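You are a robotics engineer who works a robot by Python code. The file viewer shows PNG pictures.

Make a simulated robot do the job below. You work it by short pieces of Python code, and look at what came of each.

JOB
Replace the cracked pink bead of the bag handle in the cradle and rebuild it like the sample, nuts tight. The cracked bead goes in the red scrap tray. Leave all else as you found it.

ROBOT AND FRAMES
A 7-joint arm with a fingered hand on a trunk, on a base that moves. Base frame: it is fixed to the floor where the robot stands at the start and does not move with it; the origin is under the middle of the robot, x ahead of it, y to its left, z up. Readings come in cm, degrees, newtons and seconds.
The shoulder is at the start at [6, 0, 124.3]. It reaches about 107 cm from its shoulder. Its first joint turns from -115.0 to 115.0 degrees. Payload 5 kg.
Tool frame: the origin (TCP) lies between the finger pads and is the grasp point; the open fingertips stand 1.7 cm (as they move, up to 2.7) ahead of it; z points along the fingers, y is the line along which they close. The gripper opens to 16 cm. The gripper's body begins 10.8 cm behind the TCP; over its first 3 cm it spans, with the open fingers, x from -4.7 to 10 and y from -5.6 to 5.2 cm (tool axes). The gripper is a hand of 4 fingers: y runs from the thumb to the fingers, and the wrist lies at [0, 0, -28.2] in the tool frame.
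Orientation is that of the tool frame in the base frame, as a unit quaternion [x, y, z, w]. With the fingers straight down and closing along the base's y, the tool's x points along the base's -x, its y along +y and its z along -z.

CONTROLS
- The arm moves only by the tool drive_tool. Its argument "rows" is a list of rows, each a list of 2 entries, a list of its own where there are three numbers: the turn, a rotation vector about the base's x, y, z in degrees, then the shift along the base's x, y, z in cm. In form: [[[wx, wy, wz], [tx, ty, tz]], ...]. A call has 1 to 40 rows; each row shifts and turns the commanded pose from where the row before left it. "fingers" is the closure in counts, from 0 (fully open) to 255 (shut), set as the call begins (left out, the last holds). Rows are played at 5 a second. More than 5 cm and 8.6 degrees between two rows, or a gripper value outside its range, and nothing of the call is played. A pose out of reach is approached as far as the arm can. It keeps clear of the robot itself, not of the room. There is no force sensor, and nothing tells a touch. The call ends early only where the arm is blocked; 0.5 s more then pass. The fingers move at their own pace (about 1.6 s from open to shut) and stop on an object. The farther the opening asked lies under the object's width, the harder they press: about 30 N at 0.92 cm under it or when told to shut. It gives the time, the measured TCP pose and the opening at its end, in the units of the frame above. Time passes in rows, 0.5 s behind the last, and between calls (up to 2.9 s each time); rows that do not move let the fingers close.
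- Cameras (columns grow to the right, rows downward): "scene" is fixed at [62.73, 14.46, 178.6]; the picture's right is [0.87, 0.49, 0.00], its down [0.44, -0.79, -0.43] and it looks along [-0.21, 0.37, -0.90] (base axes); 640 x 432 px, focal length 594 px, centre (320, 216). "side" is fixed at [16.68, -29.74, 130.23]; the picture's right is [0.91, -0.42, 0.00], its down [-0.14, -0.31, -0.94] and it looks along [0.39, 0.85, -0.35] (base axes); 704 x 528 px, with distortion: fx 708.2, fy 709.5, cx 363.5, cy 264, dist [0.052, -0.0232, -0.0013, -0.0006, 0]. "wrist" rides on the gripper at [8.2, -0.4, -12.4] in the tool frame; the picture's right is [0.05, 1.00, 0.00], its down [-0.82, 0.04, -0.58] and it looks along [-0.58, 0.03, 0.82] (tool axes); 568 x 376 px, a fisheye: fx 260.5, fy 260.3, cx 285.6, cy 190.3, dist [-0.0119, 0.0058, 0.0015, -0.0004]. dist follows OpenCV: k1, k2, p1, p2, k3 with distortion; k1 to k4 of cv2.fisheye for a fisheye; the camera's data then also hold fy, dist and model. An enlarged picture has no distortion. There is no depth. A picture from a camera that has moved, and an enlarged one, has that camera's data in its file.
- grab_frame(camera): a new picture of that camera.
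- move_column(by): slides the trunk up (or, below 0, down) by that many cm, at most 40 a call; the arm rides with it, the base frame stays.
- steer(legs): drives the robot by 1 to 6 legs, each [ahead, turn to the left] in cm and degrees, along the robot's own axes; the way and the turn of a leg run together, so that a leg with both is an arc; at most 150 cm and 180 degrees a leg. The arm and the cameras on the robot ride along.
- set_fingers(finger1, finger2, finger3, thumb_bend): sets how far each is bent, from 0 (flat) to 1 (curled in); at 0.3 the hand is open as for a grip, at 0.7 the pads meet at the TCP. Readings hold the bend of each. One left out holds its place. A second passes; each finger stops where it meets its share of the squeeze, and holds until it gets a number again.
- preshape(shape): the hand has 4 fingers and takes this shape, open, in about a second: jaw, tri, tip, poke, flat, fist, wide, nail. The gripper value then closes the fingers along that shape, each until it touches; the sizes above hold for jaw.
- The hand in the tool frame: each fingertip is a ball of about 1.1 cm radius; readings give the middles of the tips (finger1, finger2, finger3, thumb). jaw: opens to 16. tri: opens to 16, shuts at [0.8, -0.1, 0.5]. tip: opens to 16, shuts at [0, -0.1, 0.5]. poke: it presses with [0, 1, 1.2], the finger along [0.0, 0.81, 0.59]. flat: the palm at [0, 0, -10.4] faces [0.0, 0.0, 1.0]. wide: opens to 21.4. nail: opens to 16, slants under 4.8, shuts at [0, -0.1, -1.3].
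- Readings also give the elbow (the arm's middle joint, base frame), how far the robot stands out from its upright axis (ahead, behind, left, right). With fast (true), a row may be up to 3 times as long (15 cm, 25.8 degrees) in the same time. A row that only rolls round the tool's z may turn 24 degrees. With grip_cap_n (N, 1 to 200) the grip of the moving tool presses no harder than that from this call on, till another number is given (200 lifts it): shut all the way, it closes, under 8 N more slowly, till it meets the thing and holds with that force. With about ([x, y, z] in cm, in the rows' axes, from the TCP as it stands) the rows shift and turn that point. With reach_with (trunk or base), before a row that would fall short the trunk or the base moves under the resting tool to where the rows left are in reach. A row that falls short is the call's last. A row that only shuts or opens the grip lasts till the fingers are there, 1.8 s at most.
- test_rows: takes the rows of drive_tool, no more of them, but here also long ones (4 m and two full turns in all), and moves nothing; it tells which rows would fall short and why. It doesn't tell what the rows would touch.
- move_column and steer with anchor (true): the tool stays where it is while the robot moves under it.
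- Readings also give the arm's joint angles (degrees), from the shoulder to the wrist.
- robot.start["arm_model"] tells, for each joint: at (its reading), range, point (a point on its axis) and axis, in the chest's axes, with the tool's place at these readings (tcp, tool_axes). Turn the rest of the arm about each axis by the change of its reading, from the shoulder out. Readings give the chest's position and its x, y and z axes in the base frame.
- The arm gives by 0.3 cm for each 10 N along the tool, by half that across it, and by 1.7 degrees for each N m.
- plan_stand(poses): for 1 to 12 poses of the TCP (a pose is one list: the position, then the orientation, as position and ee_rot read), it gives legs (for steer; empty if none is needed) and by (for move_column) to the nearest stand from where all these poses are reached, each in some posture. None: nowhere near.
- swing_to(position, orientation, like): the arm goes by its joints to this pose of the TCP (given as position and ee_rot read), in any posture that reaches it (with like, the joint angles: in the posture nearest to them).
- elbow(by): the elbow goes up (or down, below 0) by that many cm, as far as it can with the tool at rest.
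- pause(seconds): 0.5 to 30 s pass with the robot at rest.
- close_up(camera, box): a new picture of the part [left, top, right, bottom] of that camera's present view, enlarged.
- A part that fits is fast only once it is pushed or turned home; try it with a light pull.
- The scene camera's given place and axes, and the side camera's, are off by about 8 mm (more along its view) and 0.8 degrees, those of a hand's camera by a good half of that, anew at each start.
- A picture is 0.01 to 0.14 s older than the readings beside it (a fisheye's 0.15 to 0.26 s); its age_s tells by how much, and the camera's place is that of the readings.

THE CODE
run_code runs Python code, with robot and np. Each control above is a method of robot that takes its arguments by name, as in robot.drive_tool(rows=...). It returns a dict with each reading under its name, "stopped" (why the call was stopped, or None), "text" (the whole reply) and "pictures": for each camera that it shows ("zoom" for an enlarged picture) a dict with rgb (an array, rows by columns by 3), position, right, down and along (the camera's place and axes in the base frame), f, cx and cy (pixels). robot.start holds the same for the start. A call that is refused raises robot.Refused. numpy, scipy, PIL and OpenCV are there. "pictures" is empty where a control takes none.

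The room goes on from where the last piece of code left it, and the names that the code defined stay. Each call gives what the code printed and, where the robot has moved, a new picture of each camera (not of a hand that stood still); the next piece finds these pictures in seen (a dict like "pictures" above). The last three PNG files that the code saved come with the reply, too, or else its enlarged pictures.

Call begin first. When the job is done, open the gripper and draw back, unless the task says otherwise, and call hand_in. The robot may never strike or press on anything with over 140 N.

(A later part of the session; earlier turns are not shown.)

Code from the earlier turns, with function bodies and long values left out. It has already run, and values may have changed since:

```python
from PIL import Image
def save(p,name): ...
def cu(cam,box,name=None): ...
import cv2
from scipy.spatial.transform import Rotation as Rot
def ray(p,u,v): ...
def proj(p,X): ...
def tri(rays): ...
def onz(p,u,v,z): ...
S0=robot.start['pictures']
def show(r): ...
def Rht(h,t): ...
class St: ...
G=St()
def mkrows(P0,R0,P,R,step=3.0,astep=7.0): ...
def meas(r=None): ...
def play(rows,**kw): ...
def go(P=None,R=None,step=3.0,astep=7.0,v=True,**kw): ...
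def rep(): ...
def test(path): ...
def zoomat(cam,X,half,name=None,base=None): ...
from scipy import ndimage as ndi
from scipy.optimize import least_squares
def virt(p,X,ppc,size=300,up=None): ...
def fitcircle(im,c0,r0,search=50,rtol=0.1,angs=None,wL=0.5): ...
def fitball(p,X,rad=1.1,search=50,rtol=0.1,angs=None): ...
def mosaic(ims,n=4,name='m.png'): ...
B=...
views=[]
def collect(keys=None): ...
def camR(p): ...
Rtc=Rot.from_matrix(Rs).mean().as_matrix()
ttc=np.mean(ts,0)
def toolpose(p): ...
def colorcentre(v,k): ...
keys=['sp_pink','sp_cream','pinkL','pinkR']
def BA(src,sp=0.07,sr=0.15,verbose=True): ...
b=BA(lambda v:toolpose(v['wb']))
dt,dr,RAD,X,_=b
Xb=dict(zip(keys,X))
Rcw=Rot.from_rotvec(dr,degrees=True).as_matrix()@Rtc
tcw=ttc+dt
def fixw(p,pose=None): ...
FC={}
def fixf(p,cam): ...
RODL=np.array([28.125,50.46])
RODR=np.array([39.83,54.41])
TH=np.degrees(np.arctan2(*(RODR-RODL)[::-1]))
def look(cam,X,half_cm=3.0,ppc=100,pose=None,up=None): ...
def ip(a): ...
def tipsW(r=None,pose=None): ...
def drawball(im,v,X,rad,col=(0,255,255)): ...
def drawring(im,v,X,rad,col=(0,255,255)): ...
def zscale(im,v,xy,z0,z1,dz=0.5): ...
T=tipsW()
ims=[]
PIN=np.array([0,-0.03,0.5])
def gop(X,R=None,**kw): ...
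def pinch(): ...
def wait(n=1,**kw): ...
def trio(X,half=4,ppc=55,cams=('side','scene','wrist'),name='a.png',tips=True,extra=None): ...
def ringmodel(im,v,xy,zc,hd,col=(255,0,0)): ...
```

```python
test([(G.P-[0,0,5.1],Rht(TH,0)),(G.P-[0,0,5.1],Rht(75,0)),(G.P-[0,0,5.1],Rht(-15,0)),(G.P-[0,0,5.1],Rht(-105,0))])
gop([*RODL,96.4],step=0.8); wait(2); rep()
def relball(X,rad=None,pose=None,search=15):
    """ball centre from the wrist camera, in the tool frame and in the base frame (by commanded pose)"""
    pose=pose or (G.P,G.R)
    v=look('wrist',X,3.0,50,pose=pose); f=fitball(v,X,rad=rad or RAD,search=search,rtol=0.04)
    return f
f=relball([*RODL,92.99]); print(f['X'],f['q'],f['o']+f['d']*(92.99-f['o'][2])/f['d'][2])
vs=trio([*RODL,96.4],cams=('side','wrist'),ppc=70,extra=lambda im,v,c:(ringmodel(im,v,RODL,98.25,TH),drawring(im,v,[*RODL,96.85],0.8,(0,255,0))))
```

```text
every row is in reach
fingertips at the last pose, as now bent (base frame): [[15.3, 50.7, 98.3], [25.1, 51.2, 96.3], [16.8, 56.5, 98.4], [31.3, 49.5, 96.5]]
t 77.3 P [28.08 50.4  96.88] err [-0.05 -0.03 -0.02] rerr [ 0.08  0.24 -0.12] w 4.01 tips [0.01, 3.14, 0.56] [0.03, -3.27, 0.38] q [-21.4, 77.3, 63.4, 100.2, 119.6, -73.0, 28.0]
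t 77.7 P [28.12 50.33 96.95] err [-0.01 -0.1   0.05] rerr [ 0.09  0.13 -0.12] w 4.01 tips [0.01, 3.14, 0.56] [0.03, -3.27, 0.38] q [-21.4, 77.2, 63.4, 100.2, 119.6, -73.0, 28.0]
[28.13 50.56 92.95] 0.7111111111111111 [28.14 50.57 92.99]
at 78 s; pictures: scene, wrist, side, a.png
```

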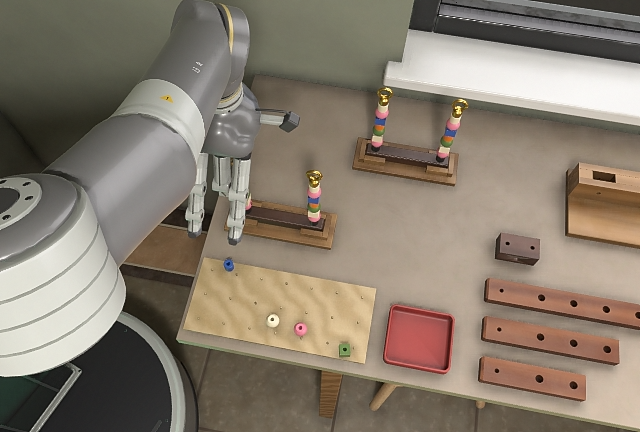

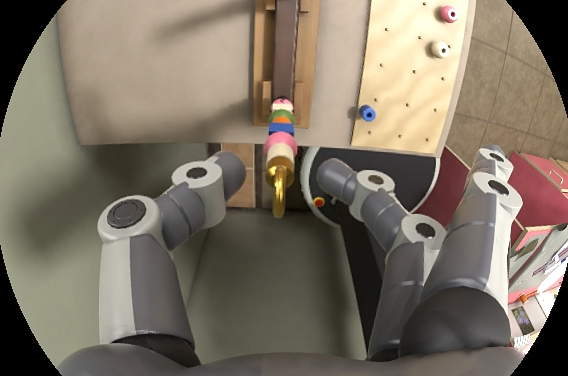

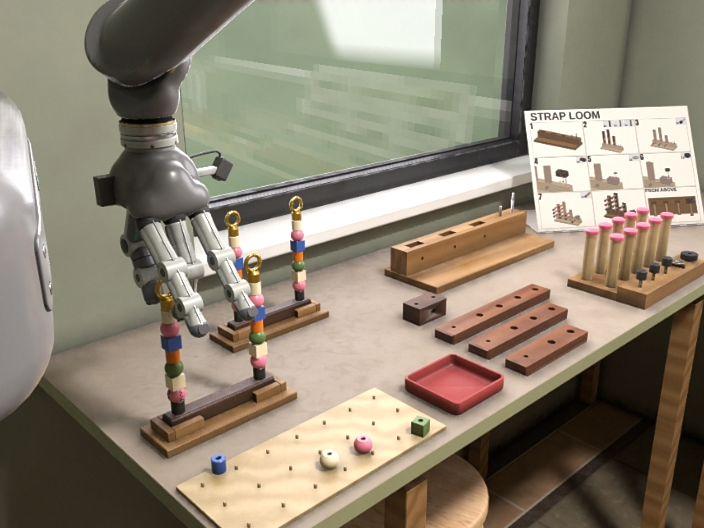

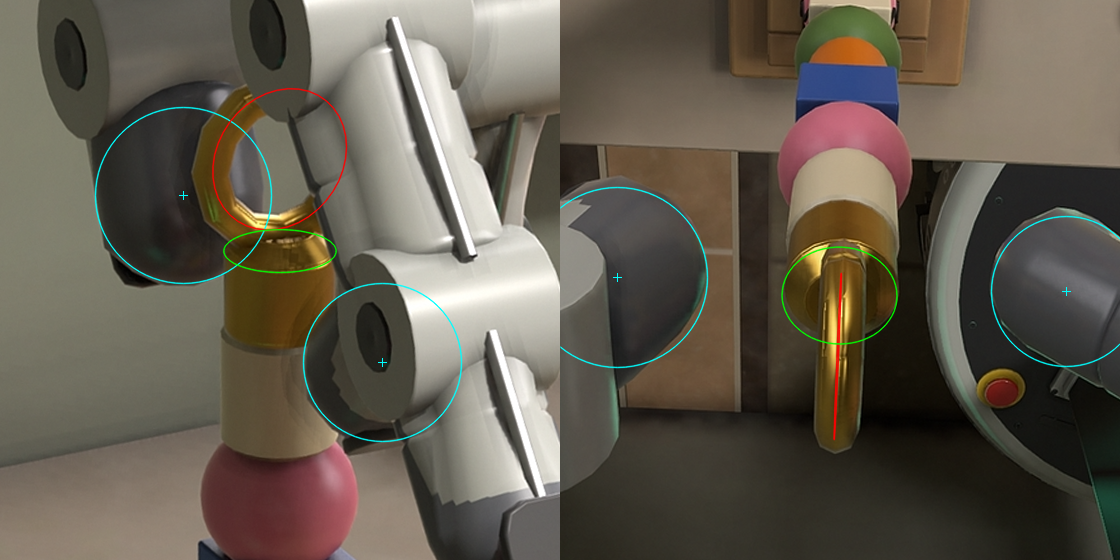

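```python
G.P=G.P-np.array([0,0.08,0])   # bookkeeping: the real pose lies 0.08 cm to -y of the tracked one
gop([*RODL,96.4])
wait(1,fingers=215); rep()
wait(3,fingers=255,grip_cap_n=15); rep(); print(G.r['text'])
f=relball([*RODL,92.99]); print(f['X'],f['q'])
vs=trio([*RODL,96.4],cams=('side','wrist'),ppc=70,extra=lambda im,v,c:(ringmodel(im,v,RODL,98.25,TH),drawring(im,v,[*RODL,96.85],0.8,(0,255,0))))
def sideball(X,search=20,cam='side'):
    v=look(cam,X,3.0,50); f=fitball(v,X,rad=RAD,search=search,rtol=0.04)
    e=f['o']+f['d']*((np.array(X)-f['o'])@f['d'])-np.array(X)
    return np.array([e@v['right'],-e@v['down'],f['q']])
print('side offs pinkL',sideball(Xb['pinkL']),'greenL',sideball(Xb['greenL']))
```

```text
t 78.4 P [28.04 50.48 96.81] err [-0.09  0.05 -0.09] rerr [ 0.09  0.13 -0.01] w 4.01 tips [0.01, 3.14, 0.56] [0.03, -3.27, 0.38] q [-21.6, 77.3, 63.4, 100.0, 119.6, -73.1, 28.0]
t 79.5 P [28.09 50.44 96.82] err [-0.04  0.01 -0.08] rerr [ 0.09  0.13 -0.01] w 2.49 tips [0.06, 1.98, 0.51] [0.09, -2.14, 0.33] q [-21.6, 77.3, 63.4, 100.0, 119.6, -73.0, 27.9]
t 81.4 P [28.09 50.44 96.78] err [-0.04  0.01 -0.12] rerr [ 0.09  0.13 -0.12] w 1.23 tips [0.02, 1.65, 0.71] [0.07, -1.84, 0.42] q [-21.6, 77.3, 63.4, 100.0, 119.6, -73.1, 28.0]
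t: 81.4
position: [28.09, 50.44, 96.78]
ee_rot: [0.987, 0.161, -0.001, -0.001]
gripper_width: 1.23
shape: tip
bend: [0.19, 0.68, 0.22, 0.67]
fingertips: [[3.04, 10.6, 0.02], [0.02, 1.65, 0.71], [-2.99, 10.08, 0.32], [0.07, -1.84, 0.42]]
joint angles: [-21.6, 77.3, 63.4, 100.0, 119.6, -73.1, 28.0]
elbow: [40.12, 17.35, 142.99]
joints allow a turn about the tool's z of: [180.0, -210.0]
trunk travel left (down, up): [-97.2, 1.8]
robot x, y, heading: [-0.07, -0.07, 0.1]
stands out: [48.4, 30.2, 58.0, 34.5]
chest position: [0.02, 0.14, 136.03]
chest axes: [[1.0, 0.0, -0.0001], [0.0, 1.0, -0.0003], [0.0001, 0.0003, 1.0]]
[28.14 50.47 93.01] 0.7444444444444445
side offs pinkL [-0.01  0.01  0.39] greenL [-0.01 -0.04  0.56]
at 81 s; pictures: scene, wrist, side, a.png
```

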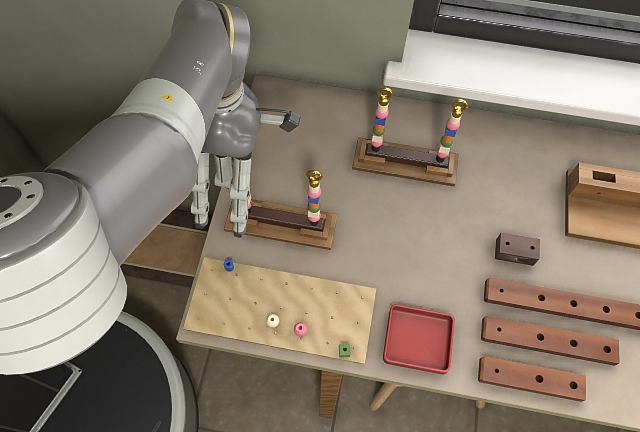

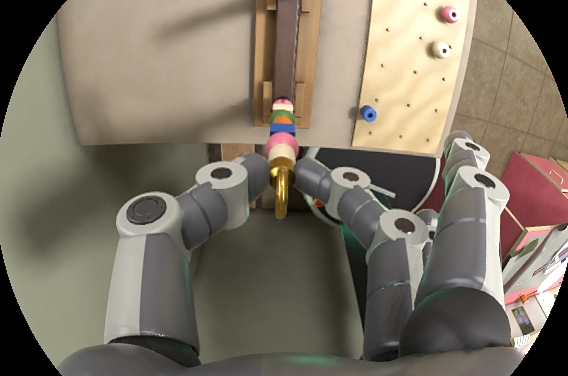

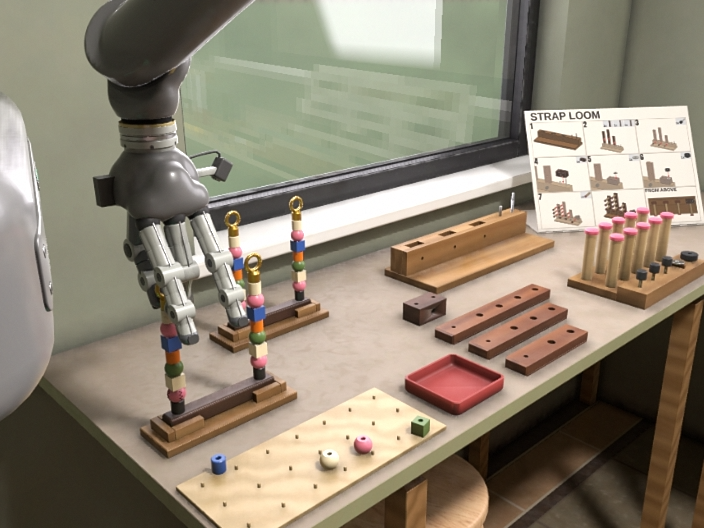

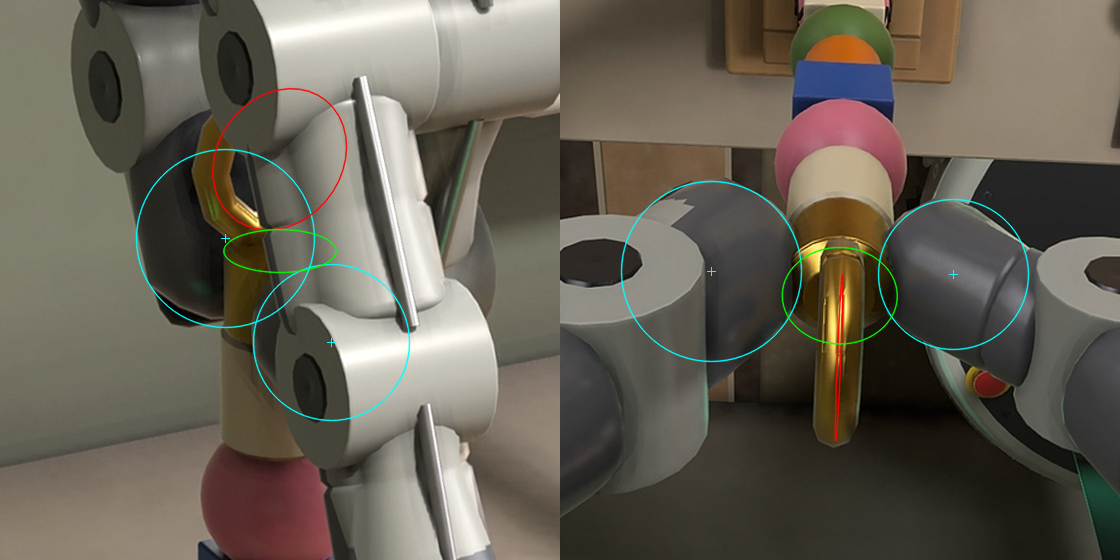

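```python
G.h=TH
def turn(h,dz=0,rate=5.,**kw):
    n=int(np.ceil(abs(h-G.h)/rate)); rows=[]
    P0=G.P.copy(); X=pinch()
    for i in range(1,n+1):
        Pn=X+[0,0,dz*i/n]-Rht(G.h+(h-G.h)*i/n,0)@PIN
        rows.append([[0,0,(h-G.h)/n],(Pn-P0).tolist()]); P0=Pn
    play(rows,**kw); G.h=h; rep()
def nutview(name='a.png',zc=98.25,hd=None):
    hd=G.h if hd is None else hd
    return trio([*RODL,96.6],cams=('side','wrist'),ppc=70,name=name,extra=lambda im,v,c:(ringmodel(im,v,RODL,zc,hd),drawring(im,v,[*RODL,95.66],0.85,(0,255,0))))
turn(45,rate=3)
vs=nutview()
print('side offs pinkL',sideball(Xb['pinkL']),'pinkR',sideball(Xb['pinkR']))
```

```text
t 83.7 P [28.06 50.47 97.  ] err [-0.09  0.03  0.1 ] rerr [-0.06 -0.15 -0.08] w 1.16 tips [0.03, 1.47, 0.59] [0.02, -1.67, 0.27] q [-20.2, 80.7, 66.5, 100.0, 117.5, -77.3, 3.9]
side offs pinkL [0.02 0.06 0.61] pinkR [-0.39 -0.33  0.27]
at 84 s; pictures: scene, wrist, side, a.png
```

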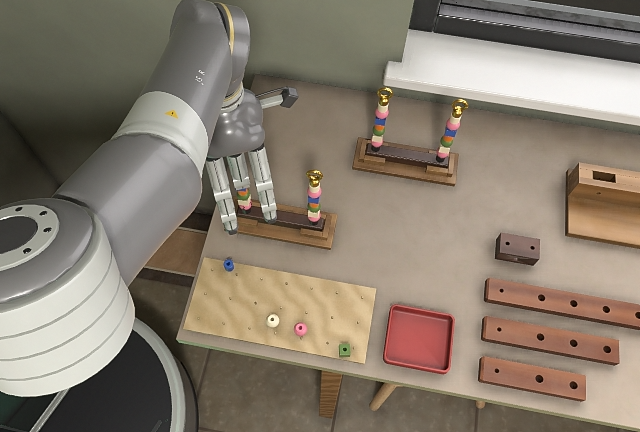

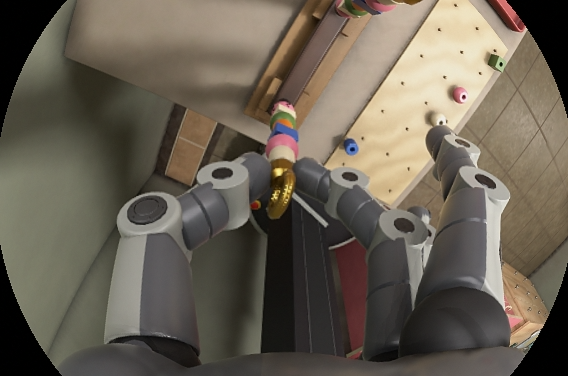

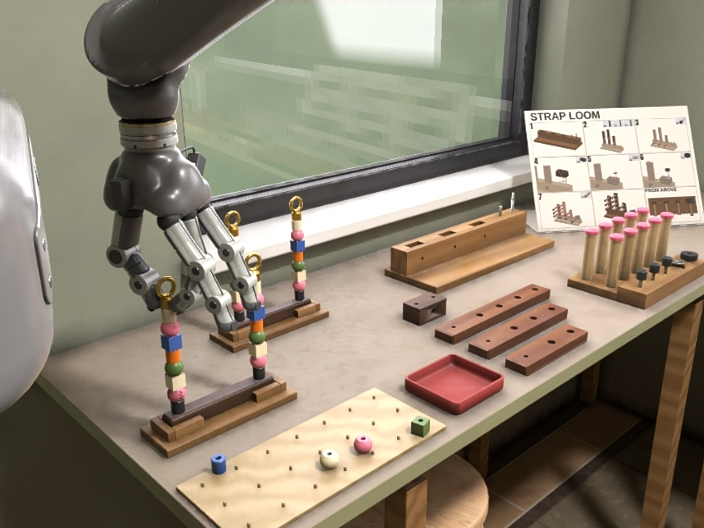

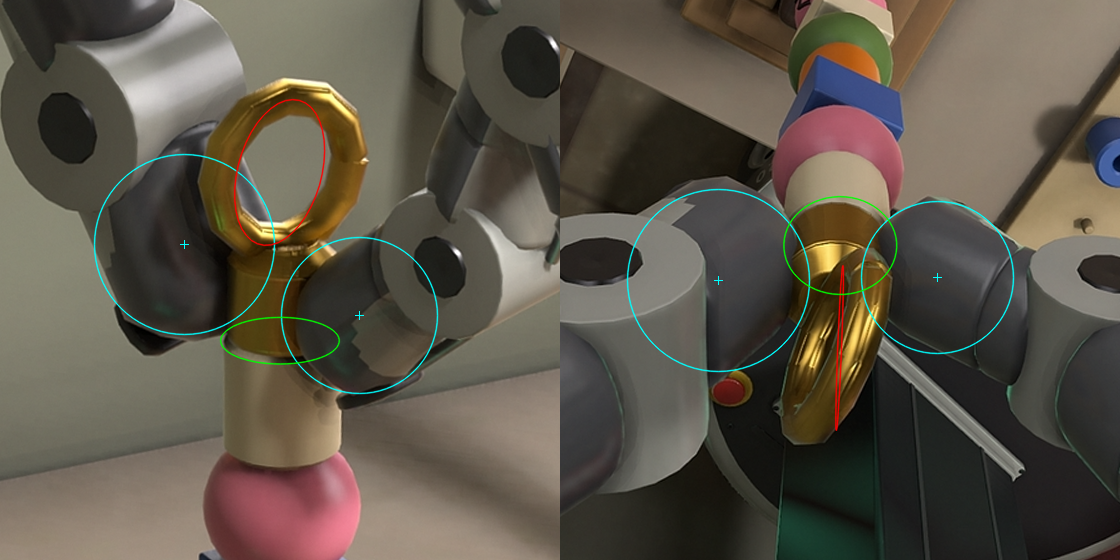

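```python
wait(2,fingers=200); rep()
turn(TH,rate=5)
gop([*RODL,98.2],step=0.6); wait(1)
vs=nutview('b.png')
wait(1,fingers=230); rep()
wait(3,fingers=255,grip_cap_n=20); rep(); print(G.r['fingertips'])
vs=trio([*RODL,97.8],cams=('side','wrist'),ppc=70,extra=lambda im,v,c:(ringmodel(im,v,RODL,98.25,TH),))
print('side offs pinkL',sideball(Xb['pinkL']))
```

```text
t 85.4 P [28.09 50.48 96.98] err [-0.06  0.04  0.08] rerr [-0.   -0.   -0.08] w 3.47 tips [-0.06, 2.79, 0.63] [0.09, -2.99, 0.45] q [-20.1, 80.7, 66.5, 99.9, 117.4, -77.3, 3.7]
t 87.1 P [28.02 50.49 97.02] err [-0.11  0.06  0.12] rerr [-0.11 -0.02 -0.12] w 3.47 tips [-0.06, 2.79, 0.63] [0.09, -2.99, 0.45] q [-21.6, 76.9, 63.4, 100.2, 119.8, -73.0, 28.1]
t 88.1 P [28.07 50.45 98.83] err [-0.06  0.02  0.13] rerr [ 0.02 -0.11 -0.01] w 3.47 tips [-0.06, 2.79, 0.63] [0.09, -2.99, 0.45] q [-21.2, 75.0, 64.4, 100.9, 121.9, -73.8, 27.9]
t 89.7 P [28.06 50.46 98.78] err [-0.07  0.03  0.08] rerr [-0.11 -0.02 -0.01] w 1.44 tips [-0.03, 1.08, 0.45] [-0.04, -1.64, 0.22] q [-21.2, 75.0, 64.4, 100.8, 121.9, -73.8, 27.9]
t 91.3 P [28.06 50.44 98.78] err [-0.07  0.01  0.08] rerr [-0.55 -0.21 -0.01] w 0.0 tips [0.07, 0.66, 0.49] [-0.04, -1.12, 0.46] q [-21.6, 74.9, 64.2, 100.5, 122.4, -74.4, 27.9]
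[[3.02, 11.1, -0.46], [0.07, 0.66, 0.49], [-3.01, 11.22, -0.38], [-0.04, -1.12, 0.46]]
side offs pinkL [-0.06  0.04  0.62]
at 91 s; pictures: scene, wrist, side, b.png, a.png
```

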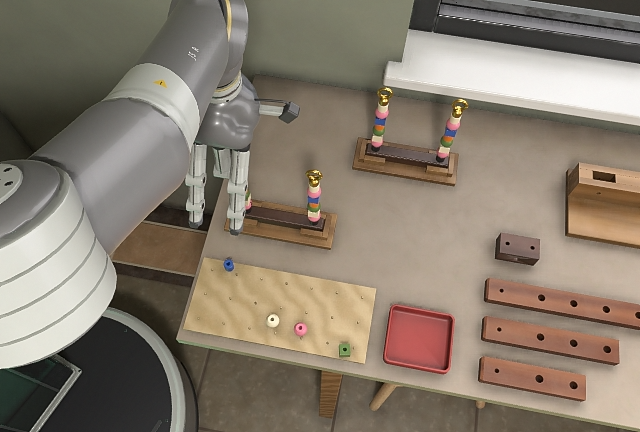

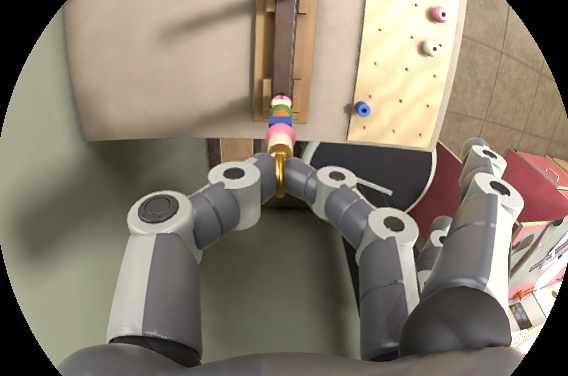

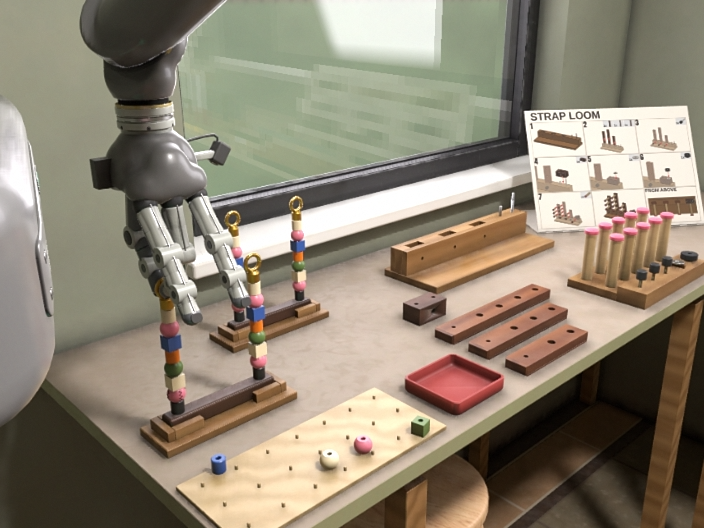

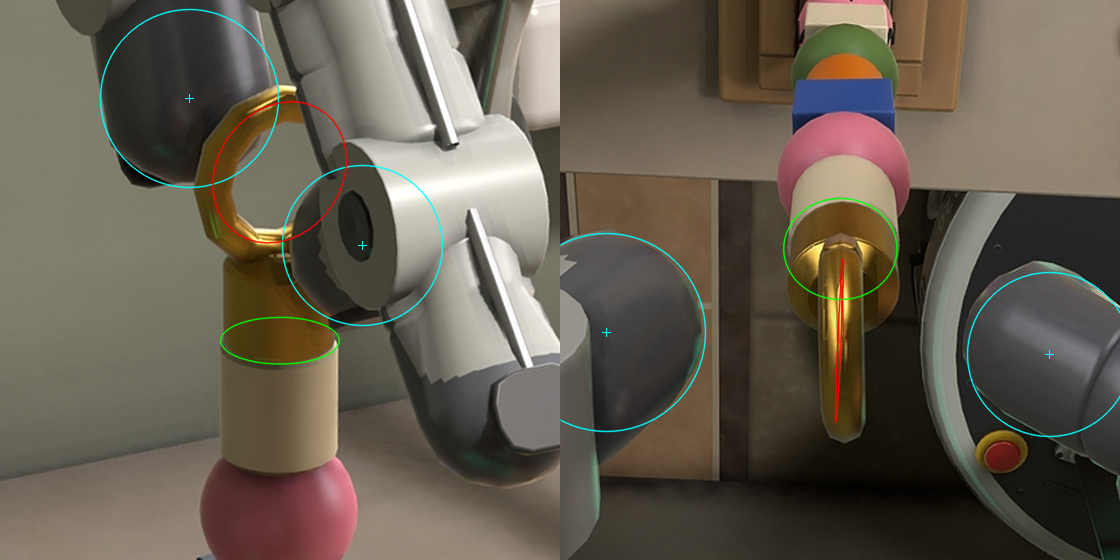

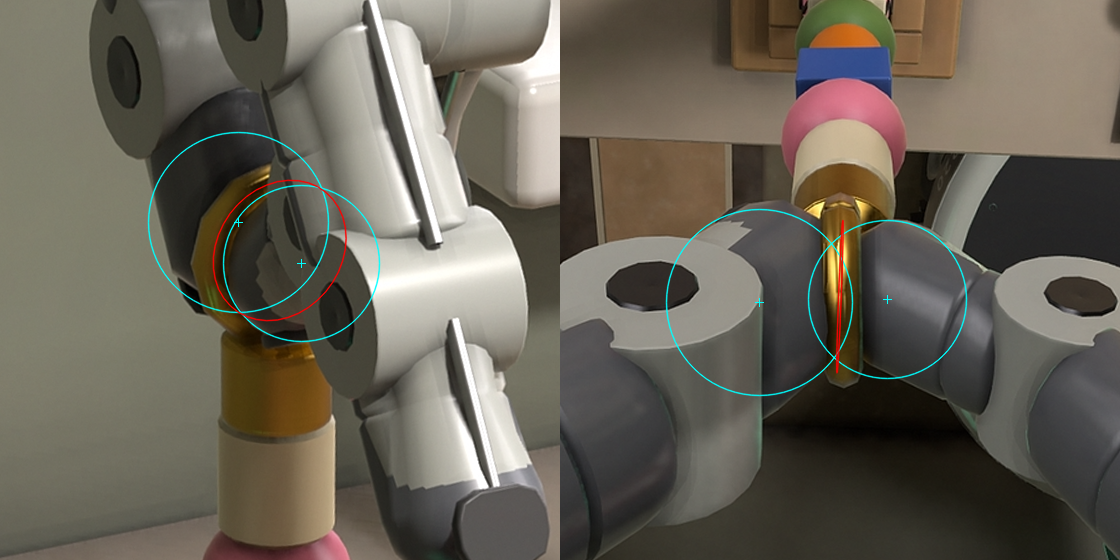

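```python
turn(45,rate=3)
vs=trio([*RODL,97.3],cams=('side','wrist'),ppc=70,extra=lambda im,v,c:(ringmodel(im,v,RODL,98.25,G.h),))
print('side offs pinkL',sideball(Xb['pinkL']),'lowR',sideball(Xb['lowR']))
```

```text
t 93.4 P [28.17 50.41 98.88] err [ 0.02 -0.03  0.18] rerr [-0.63 -0.26 -0.23] w 0.0 tips [0.07, 0.66, 0.49] [-0.04, -1.12, 0.46] q [-19.9, 79.0, 68.1, 100.3, 120.4, -79.7, 4.3]
side offs pinkL [-0.03  0.02  0.61] lowR [-0.04 -0.01  0.59]
at 93 s; pictures: scene, wrist, side, a.png
```

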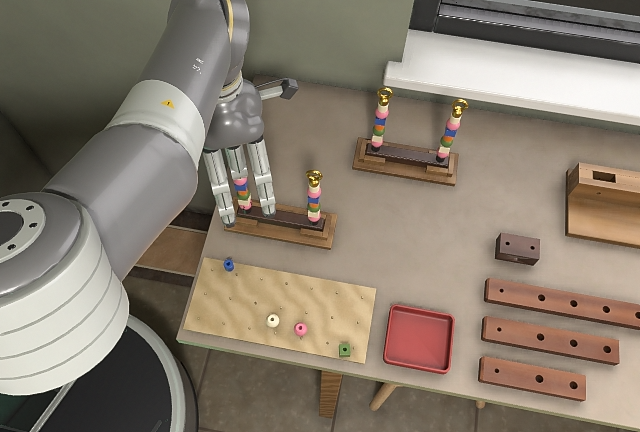

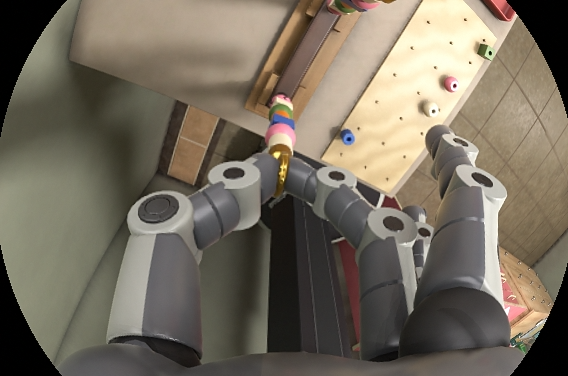

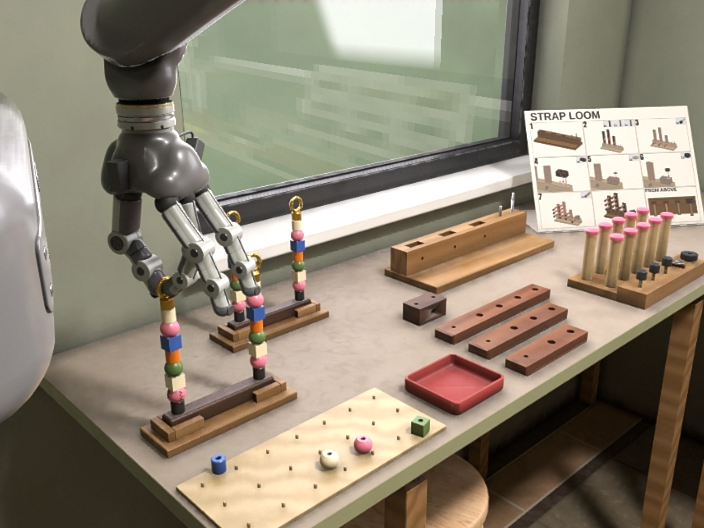

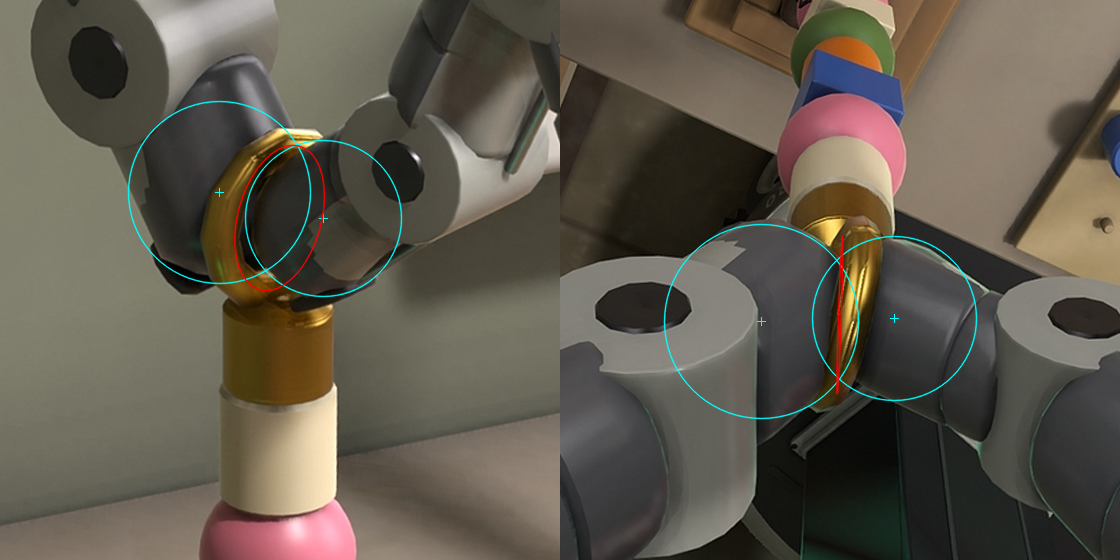

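```python
turn(75,rate=3,dz=0.02)
vs=trio([*RODL,97.3],cams=('side','wrist'),ppc=70,name='b.png',extra=lambda im,v,c:(ringmodel(im,v,RODL,98.25,G.h),))
wait(2,fingers=200); rep()
vs=trio([*RODL,97.3],cams=('side','wrist'),ppc=70,extra=lambda im,v,c:(ringmodel(im,v,RODL,98.25,G.h-12),))
print('side offs pinkL',sideball(Xb['pinkL']),'lowR',sideball(Xb['lowR']))
```

```text
t 95.7 P [28.33 50.39 98.86] err [ 0.18 -0.06  0.14] rerr [-0.29 -0.37 -0.27] w 0.0 tips [0.07, 0.66, 0.49] [-0.04, -1.12, 0.46] q [-18.3, 83.2, 71.4, 100.6, 117.6, -84.2, -23.1]
t 97.6 P [28.05 50.45 98.68] err [-0.1  -0.   -0.04] rerr [-0.16  0.02  0.05] w 3.38 tips [0.07, 2.67, 0.6] [-0.01, -3.01, 0.36] q [-18.0, 83.5, 71.6, 100.5, 117.6, -84.0, -23.8]
side offs pinkL [-0.04  0.02  0.64] lowR [-0.05 -0.01  0.59]
at 98 s; pictures: scene, wrist, side, b.png, a.png
```

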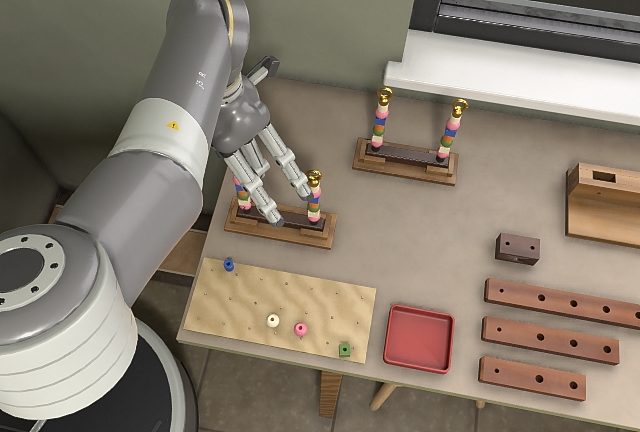

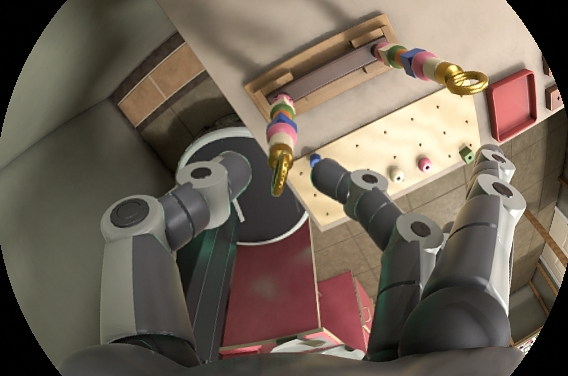

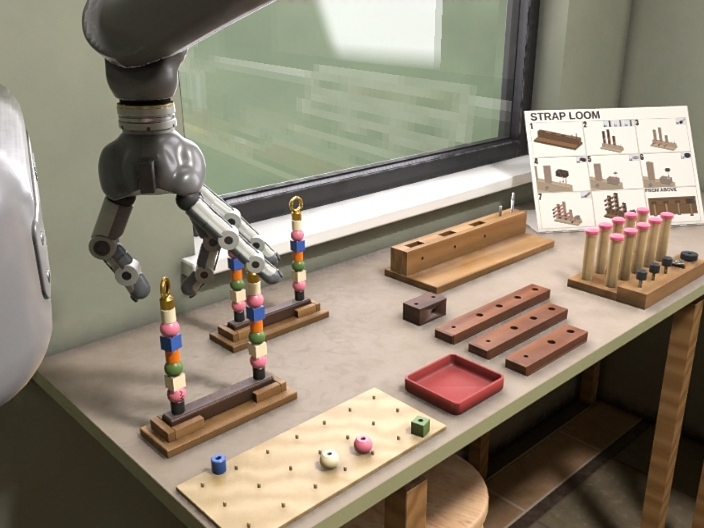

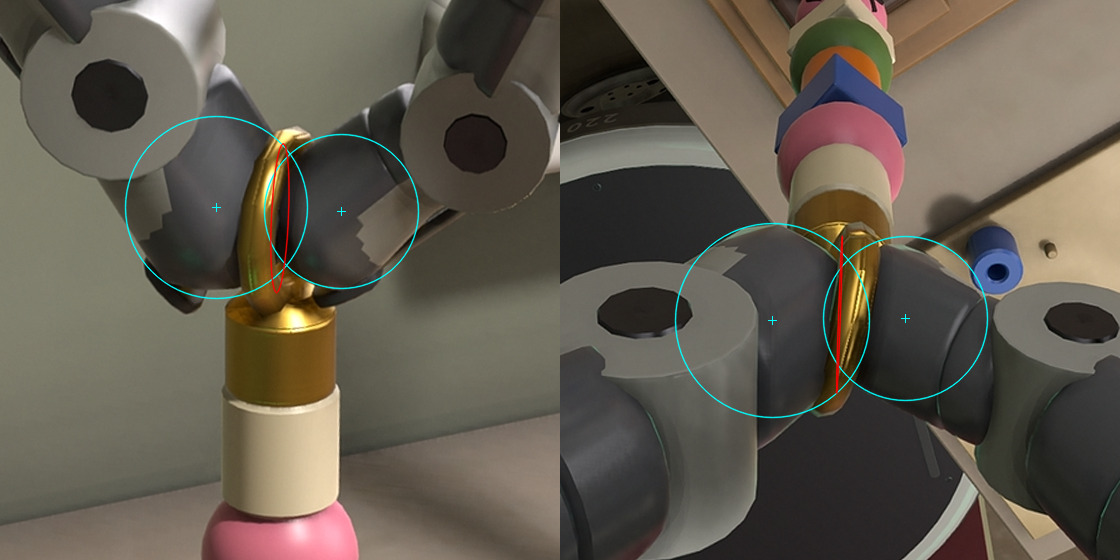

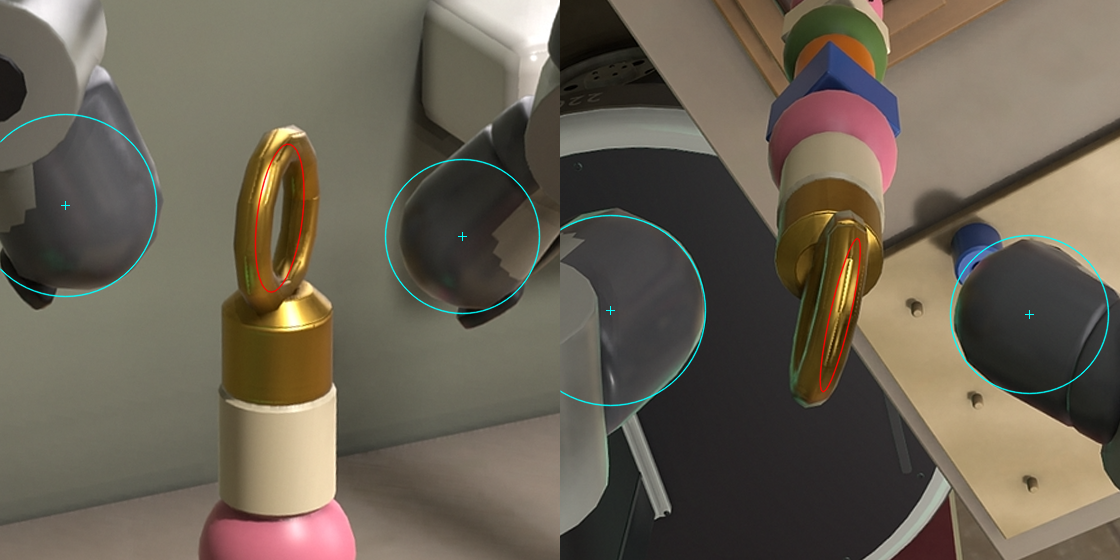

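```python
PIN_T=PIN.copy(); PIN_R=np.array([0,-0.15,0.47])
PIN=PIN_R
RODL=RODL+np.array([-0.03,0.0])
wait(1,fingers=185)
gop([*RODL,98.25],v=False)
turn(-116,rate=8); wait(1)
vs=trio([*RODL,97.3],cams=('side','wrist'),ppc=70,name='b.png',extra=lambda im,v,c:(ringmodel(im,v,RODL,98.25,G.h),))
f=relball([*RODL,92.99]); print(f['X'],f['q'])
```

```text
t 104.1 P [28.07 50.44 98.86] err [ 0.11 -0.09  0.14] rerr [-0.04 -0.16 -0.24] w 4.34 tips [0.02, 3.18, 0.65] [0.05, -3.52, 0.43] q [-36.6, 57.6, 39.5, 100.8, 139.6, -49.1, 144.1]
[28.12 50.44 92.9 ] 0.7444444444444445
at 104 s; pictures: scene, wrist, side, b.png
```

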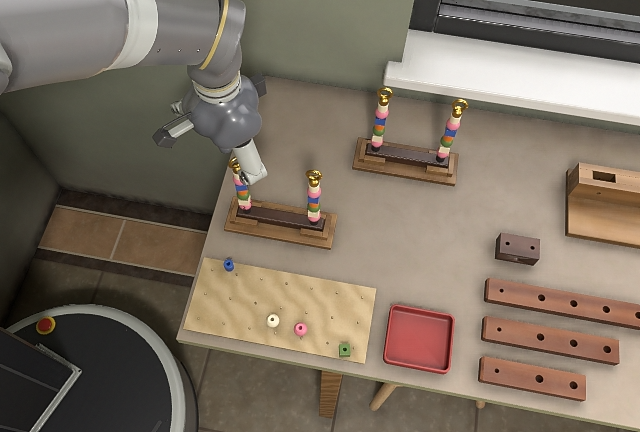

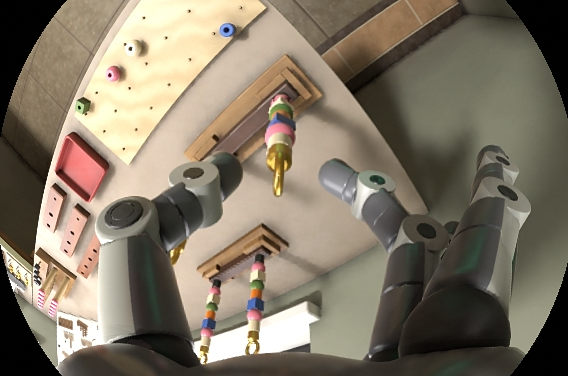

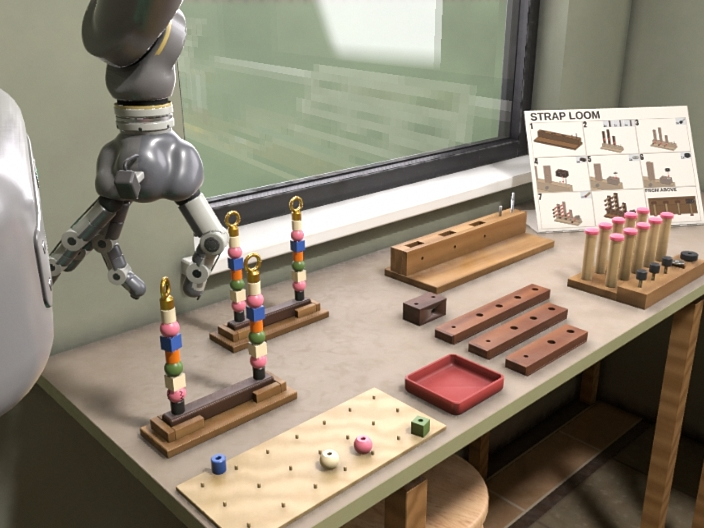

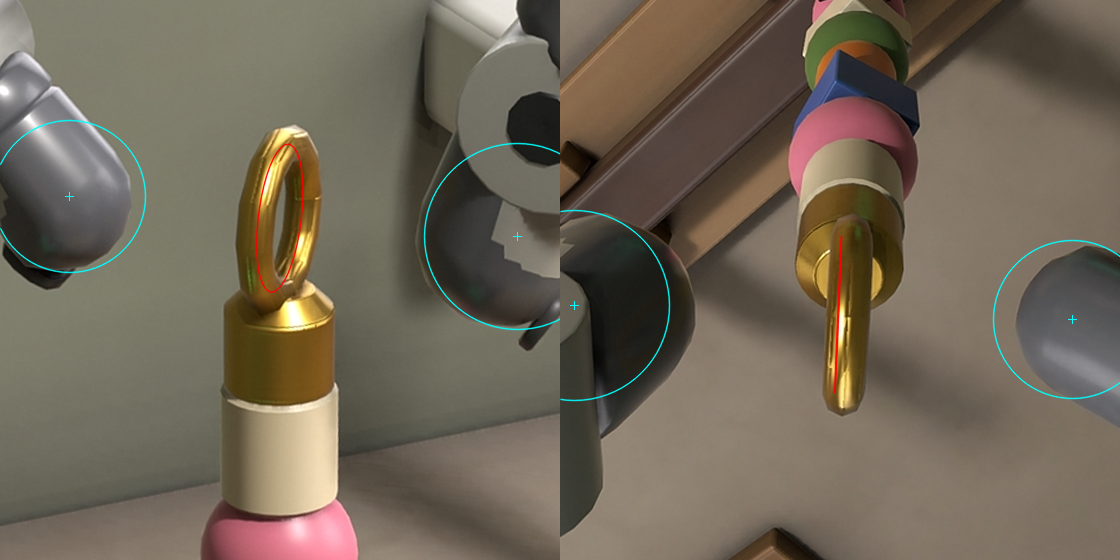

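```python
def nutz(name=None):
    v=look('side',[*RODL,96.6],3.2,110); im=v['rgb'].copy()
    zscale(im,v,RODL,94,100); 
    if name: Image.fromarray(im).save(name)
    return v,im
v0,im0=nutz()
wait(1,fingers=228)
wait(3,fingers=255,grip_cap_n=14); rep()
turn(-20,rate=5,dz=0.04); turn(75,rate=5,dz=0.04)
vs=trio([*RODL,97.3],cams=('side','wrist'),ppc=70,name='b.png',extra=lambda im,v,c:(ringmodel(im,v,RODL,98.25,G.h),))
wait(2,fingers=185); rep()
v1,im1=nutz(); mosaic([im0,im1],2,'a.png')
print('side offs pinkL',sideball(Xb['pinkL']),'lowR',sideball(Xb['lowR']))
```

```text
t 107.3 P [28.07 50.44 98.86] err [ 0.11 -0.09  0.14] rerr [0.19 0.12 0.01] w 0.01 tips [0.01, 0.79, 0.54] [0.03, -1.17, 0.4] q [-36.1, 57.7, 39.8, 100.8, 139.7, -49.0, 143.6]
t 111.8 P [27.98 50.34 98.87] err [-0.06  0.02  0.11] rerr [-0.45  0.08 -0.04] w 0.01 tips [0.01, 0.79, 0.54] [0.03, -1.17, 0.4] q [-24.4, 70.2, 58.4, 100.5, 125.6, -67.2, 62.4]
t 116.0 P [28.27 50.54 98.8 ] err [ 0.03  0.12 -0.  ] rerr [ 0.03 -0.41  0.21] w 0.01 tips [0.01, 0.79, 0.54] [-0.01, -1.01, 0.37] q [-18.1, 82.7, 72.0, 100.9, 118.2, -84.6, -23.5]
t 117.6 P [28.17 50.51 98.75] err [-0.07  0.09 -0.05] rerr [-0.09 -0.07  0.05] w 4.28 tips [0.05, 3.16, 0.68] [0.0, -3.35, 0.42] q [-18.1, 82.9, 72.0, 100.7, 118.4, -84.6, -23.6]
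side offs pinkL [-0.06  0.04  0.64] lowR [-0.06 -0.01  0.59]
at 118 s; pictures: scene, wrist, side, b.png, a.png
```

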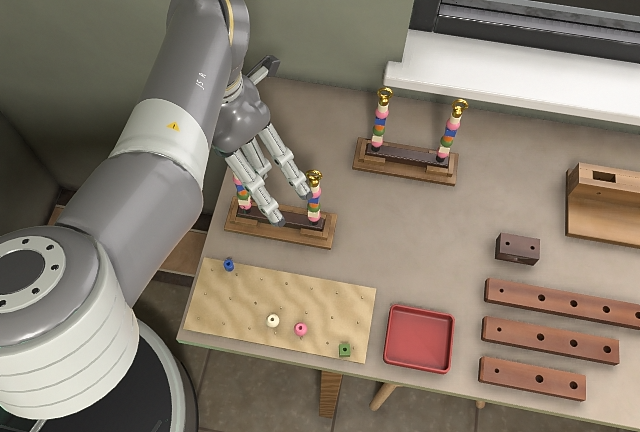

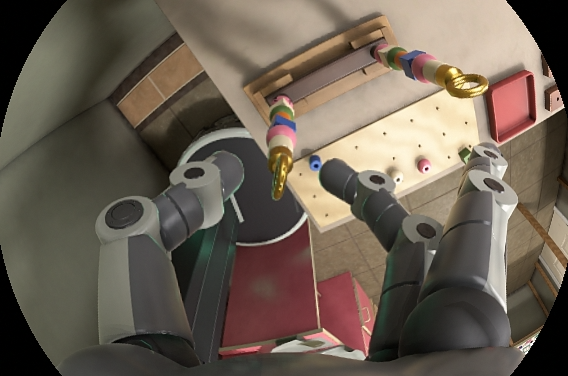

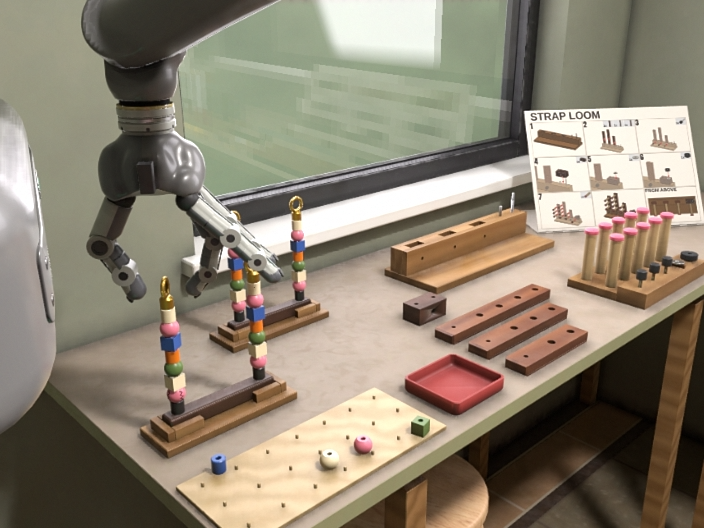

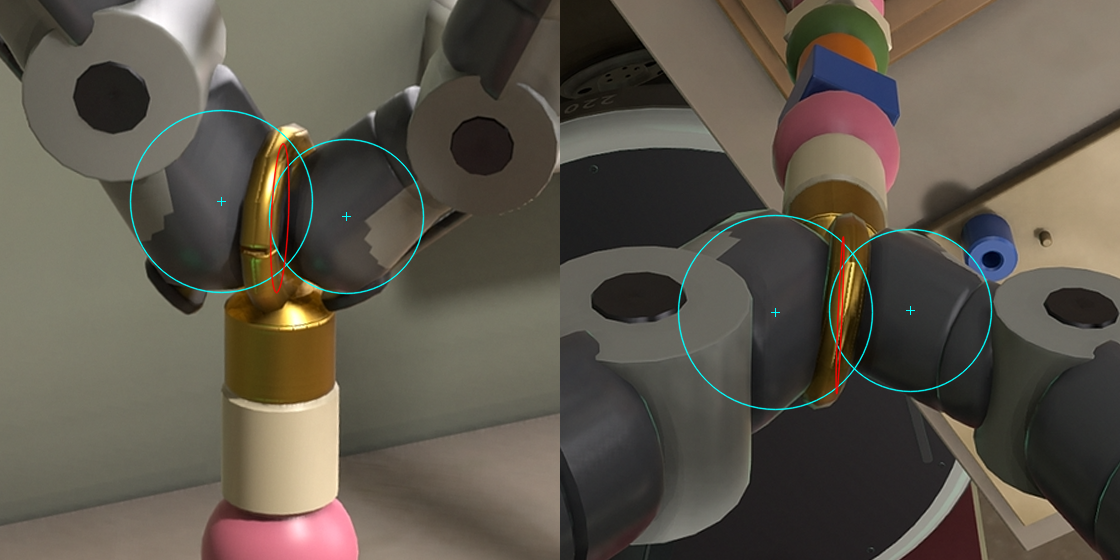

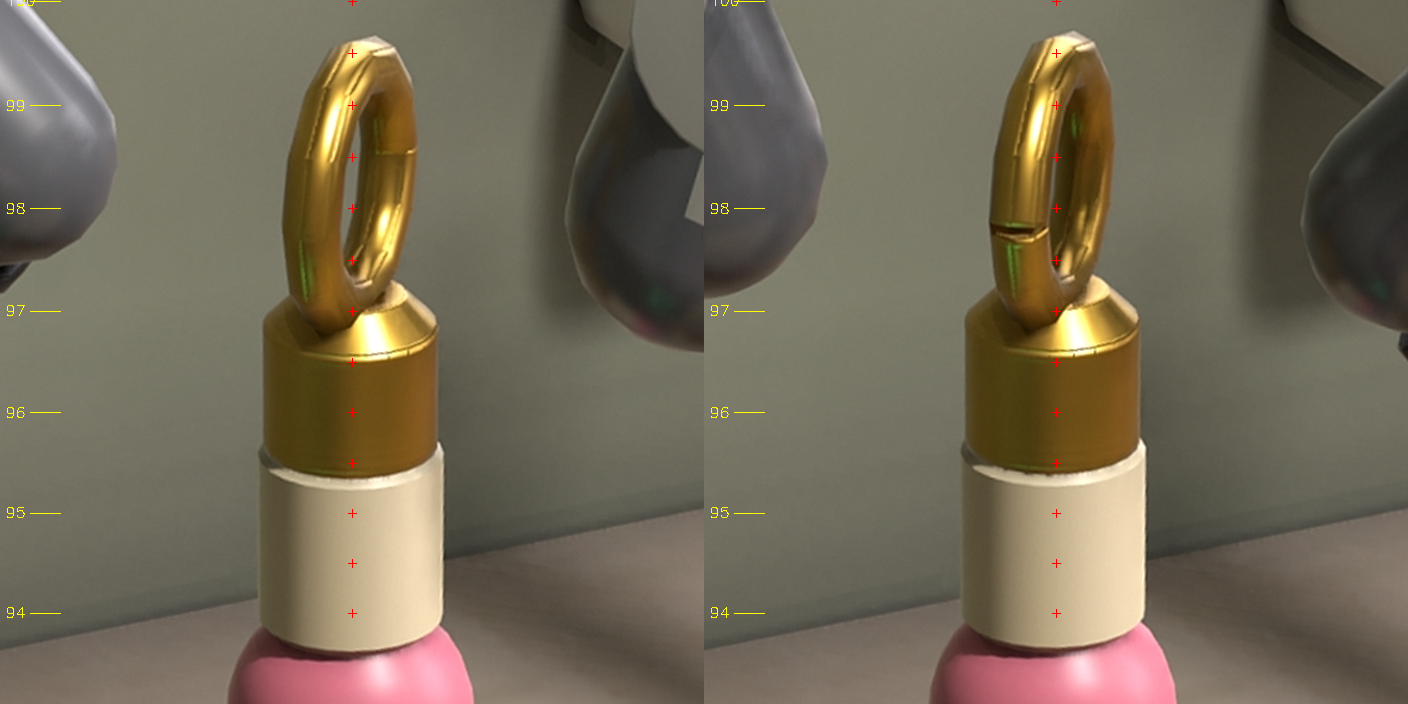

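```python
def nutrise(v=None):
    v=v or look('side',[*RODL,96.6],3.2,110)
    hsv=cv2.cvtColor(v['rgb'],cv2.COLOR_RGB2HSV).astype(float)
    c=int(v['cx']); S=hsv[:,c-12:c+12,1].mean(1)
    r0=int(proj(v,[*RODL,96.35])[1])
    rows=np.arange(r0-25,r0+130); g=np.gradient(ndi.gaussian_filter1d(S,1.2))[rows]
    j=rows[g.argmin()]
    o,d=ray(v,c,j); e=d[:2]/np.linalg.norm(d[:2]); s=((RODL-0.8*e-o[:2])@e)/np.linalg.norm(d[:2])
    return (o+s*d)[2],v
print(nutrise(v0)[0],nutrise(v1)[0])
G.ring=64+180-18.6   # degrees unscrewed so far
def unstroke(zr,lift=0.2):
    gop([*RODL,zr],v=False); turn(-114,rate=8.5)
    wait(1,fingers=228); wait(3,fingers=255,grip_cap_n=12)
    turn(75,rate=6,dz=0.04+0.05); G.ring+=180
    z0,va=nutrise()
    go(G.P+[0,0,lift],v=False); wait(1); rep()
    z1,vb=nutrise(); s=sideball(Xb['pinkL'])
    print('unscrewed',G.ring,'nut bottom',round(z0,3),'lifted',round(z1,3),'pink',s)
    return z0,z1,s,va,vb
z0,z1,s,va,vb=unstroke(98.25)
mosaic([va['rgb'],vb['rgb']],2,'a.png')
```

```text
95.69285006795667 95.7421219541497
t 123.2 P [27.81 50.51 98.71] err [-0.15 -0.01 -0.01] rerr [ 0.16 -0.03 -0.34] w 4.28 tips [0.05, 3.16, 0.68] [0.0, -3.35, 0.42] q [-36.4, 57.2, 39.6, 101.0, 139.9, -49.2, 142.1]
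t 133.2 P [28.21 50.5  98.61] err [-0.03  0.08 -0.2 ] rerr [-0.04 -0.32  0.21] w 0.0 tips [-0.01, 0.82, 0.74] [-0.04, -1.21, 0.4] q [-17.9, 82.2, 71.9, 101.1, 118.5, -84.2, -23.7]
t 134.5 P [28.29 50.51 98.87] err [ 0.05  0.09 -0.14] rerr [ 0.03 -0.41  0.05] w 0.0 tips [-0.01, 0.82, 0.74] [-0.04, -1.21, 0.4] q [-17.9, 82.0, 71.9, 101.2, 118.6, -84.2, -23.4]
unscrewed 405.4 nut bottom 95.782 lifted 95.85 pink [-0.04  0.14  0.63]
at 134 s; pictures: scene, wrist, side, a.png
```

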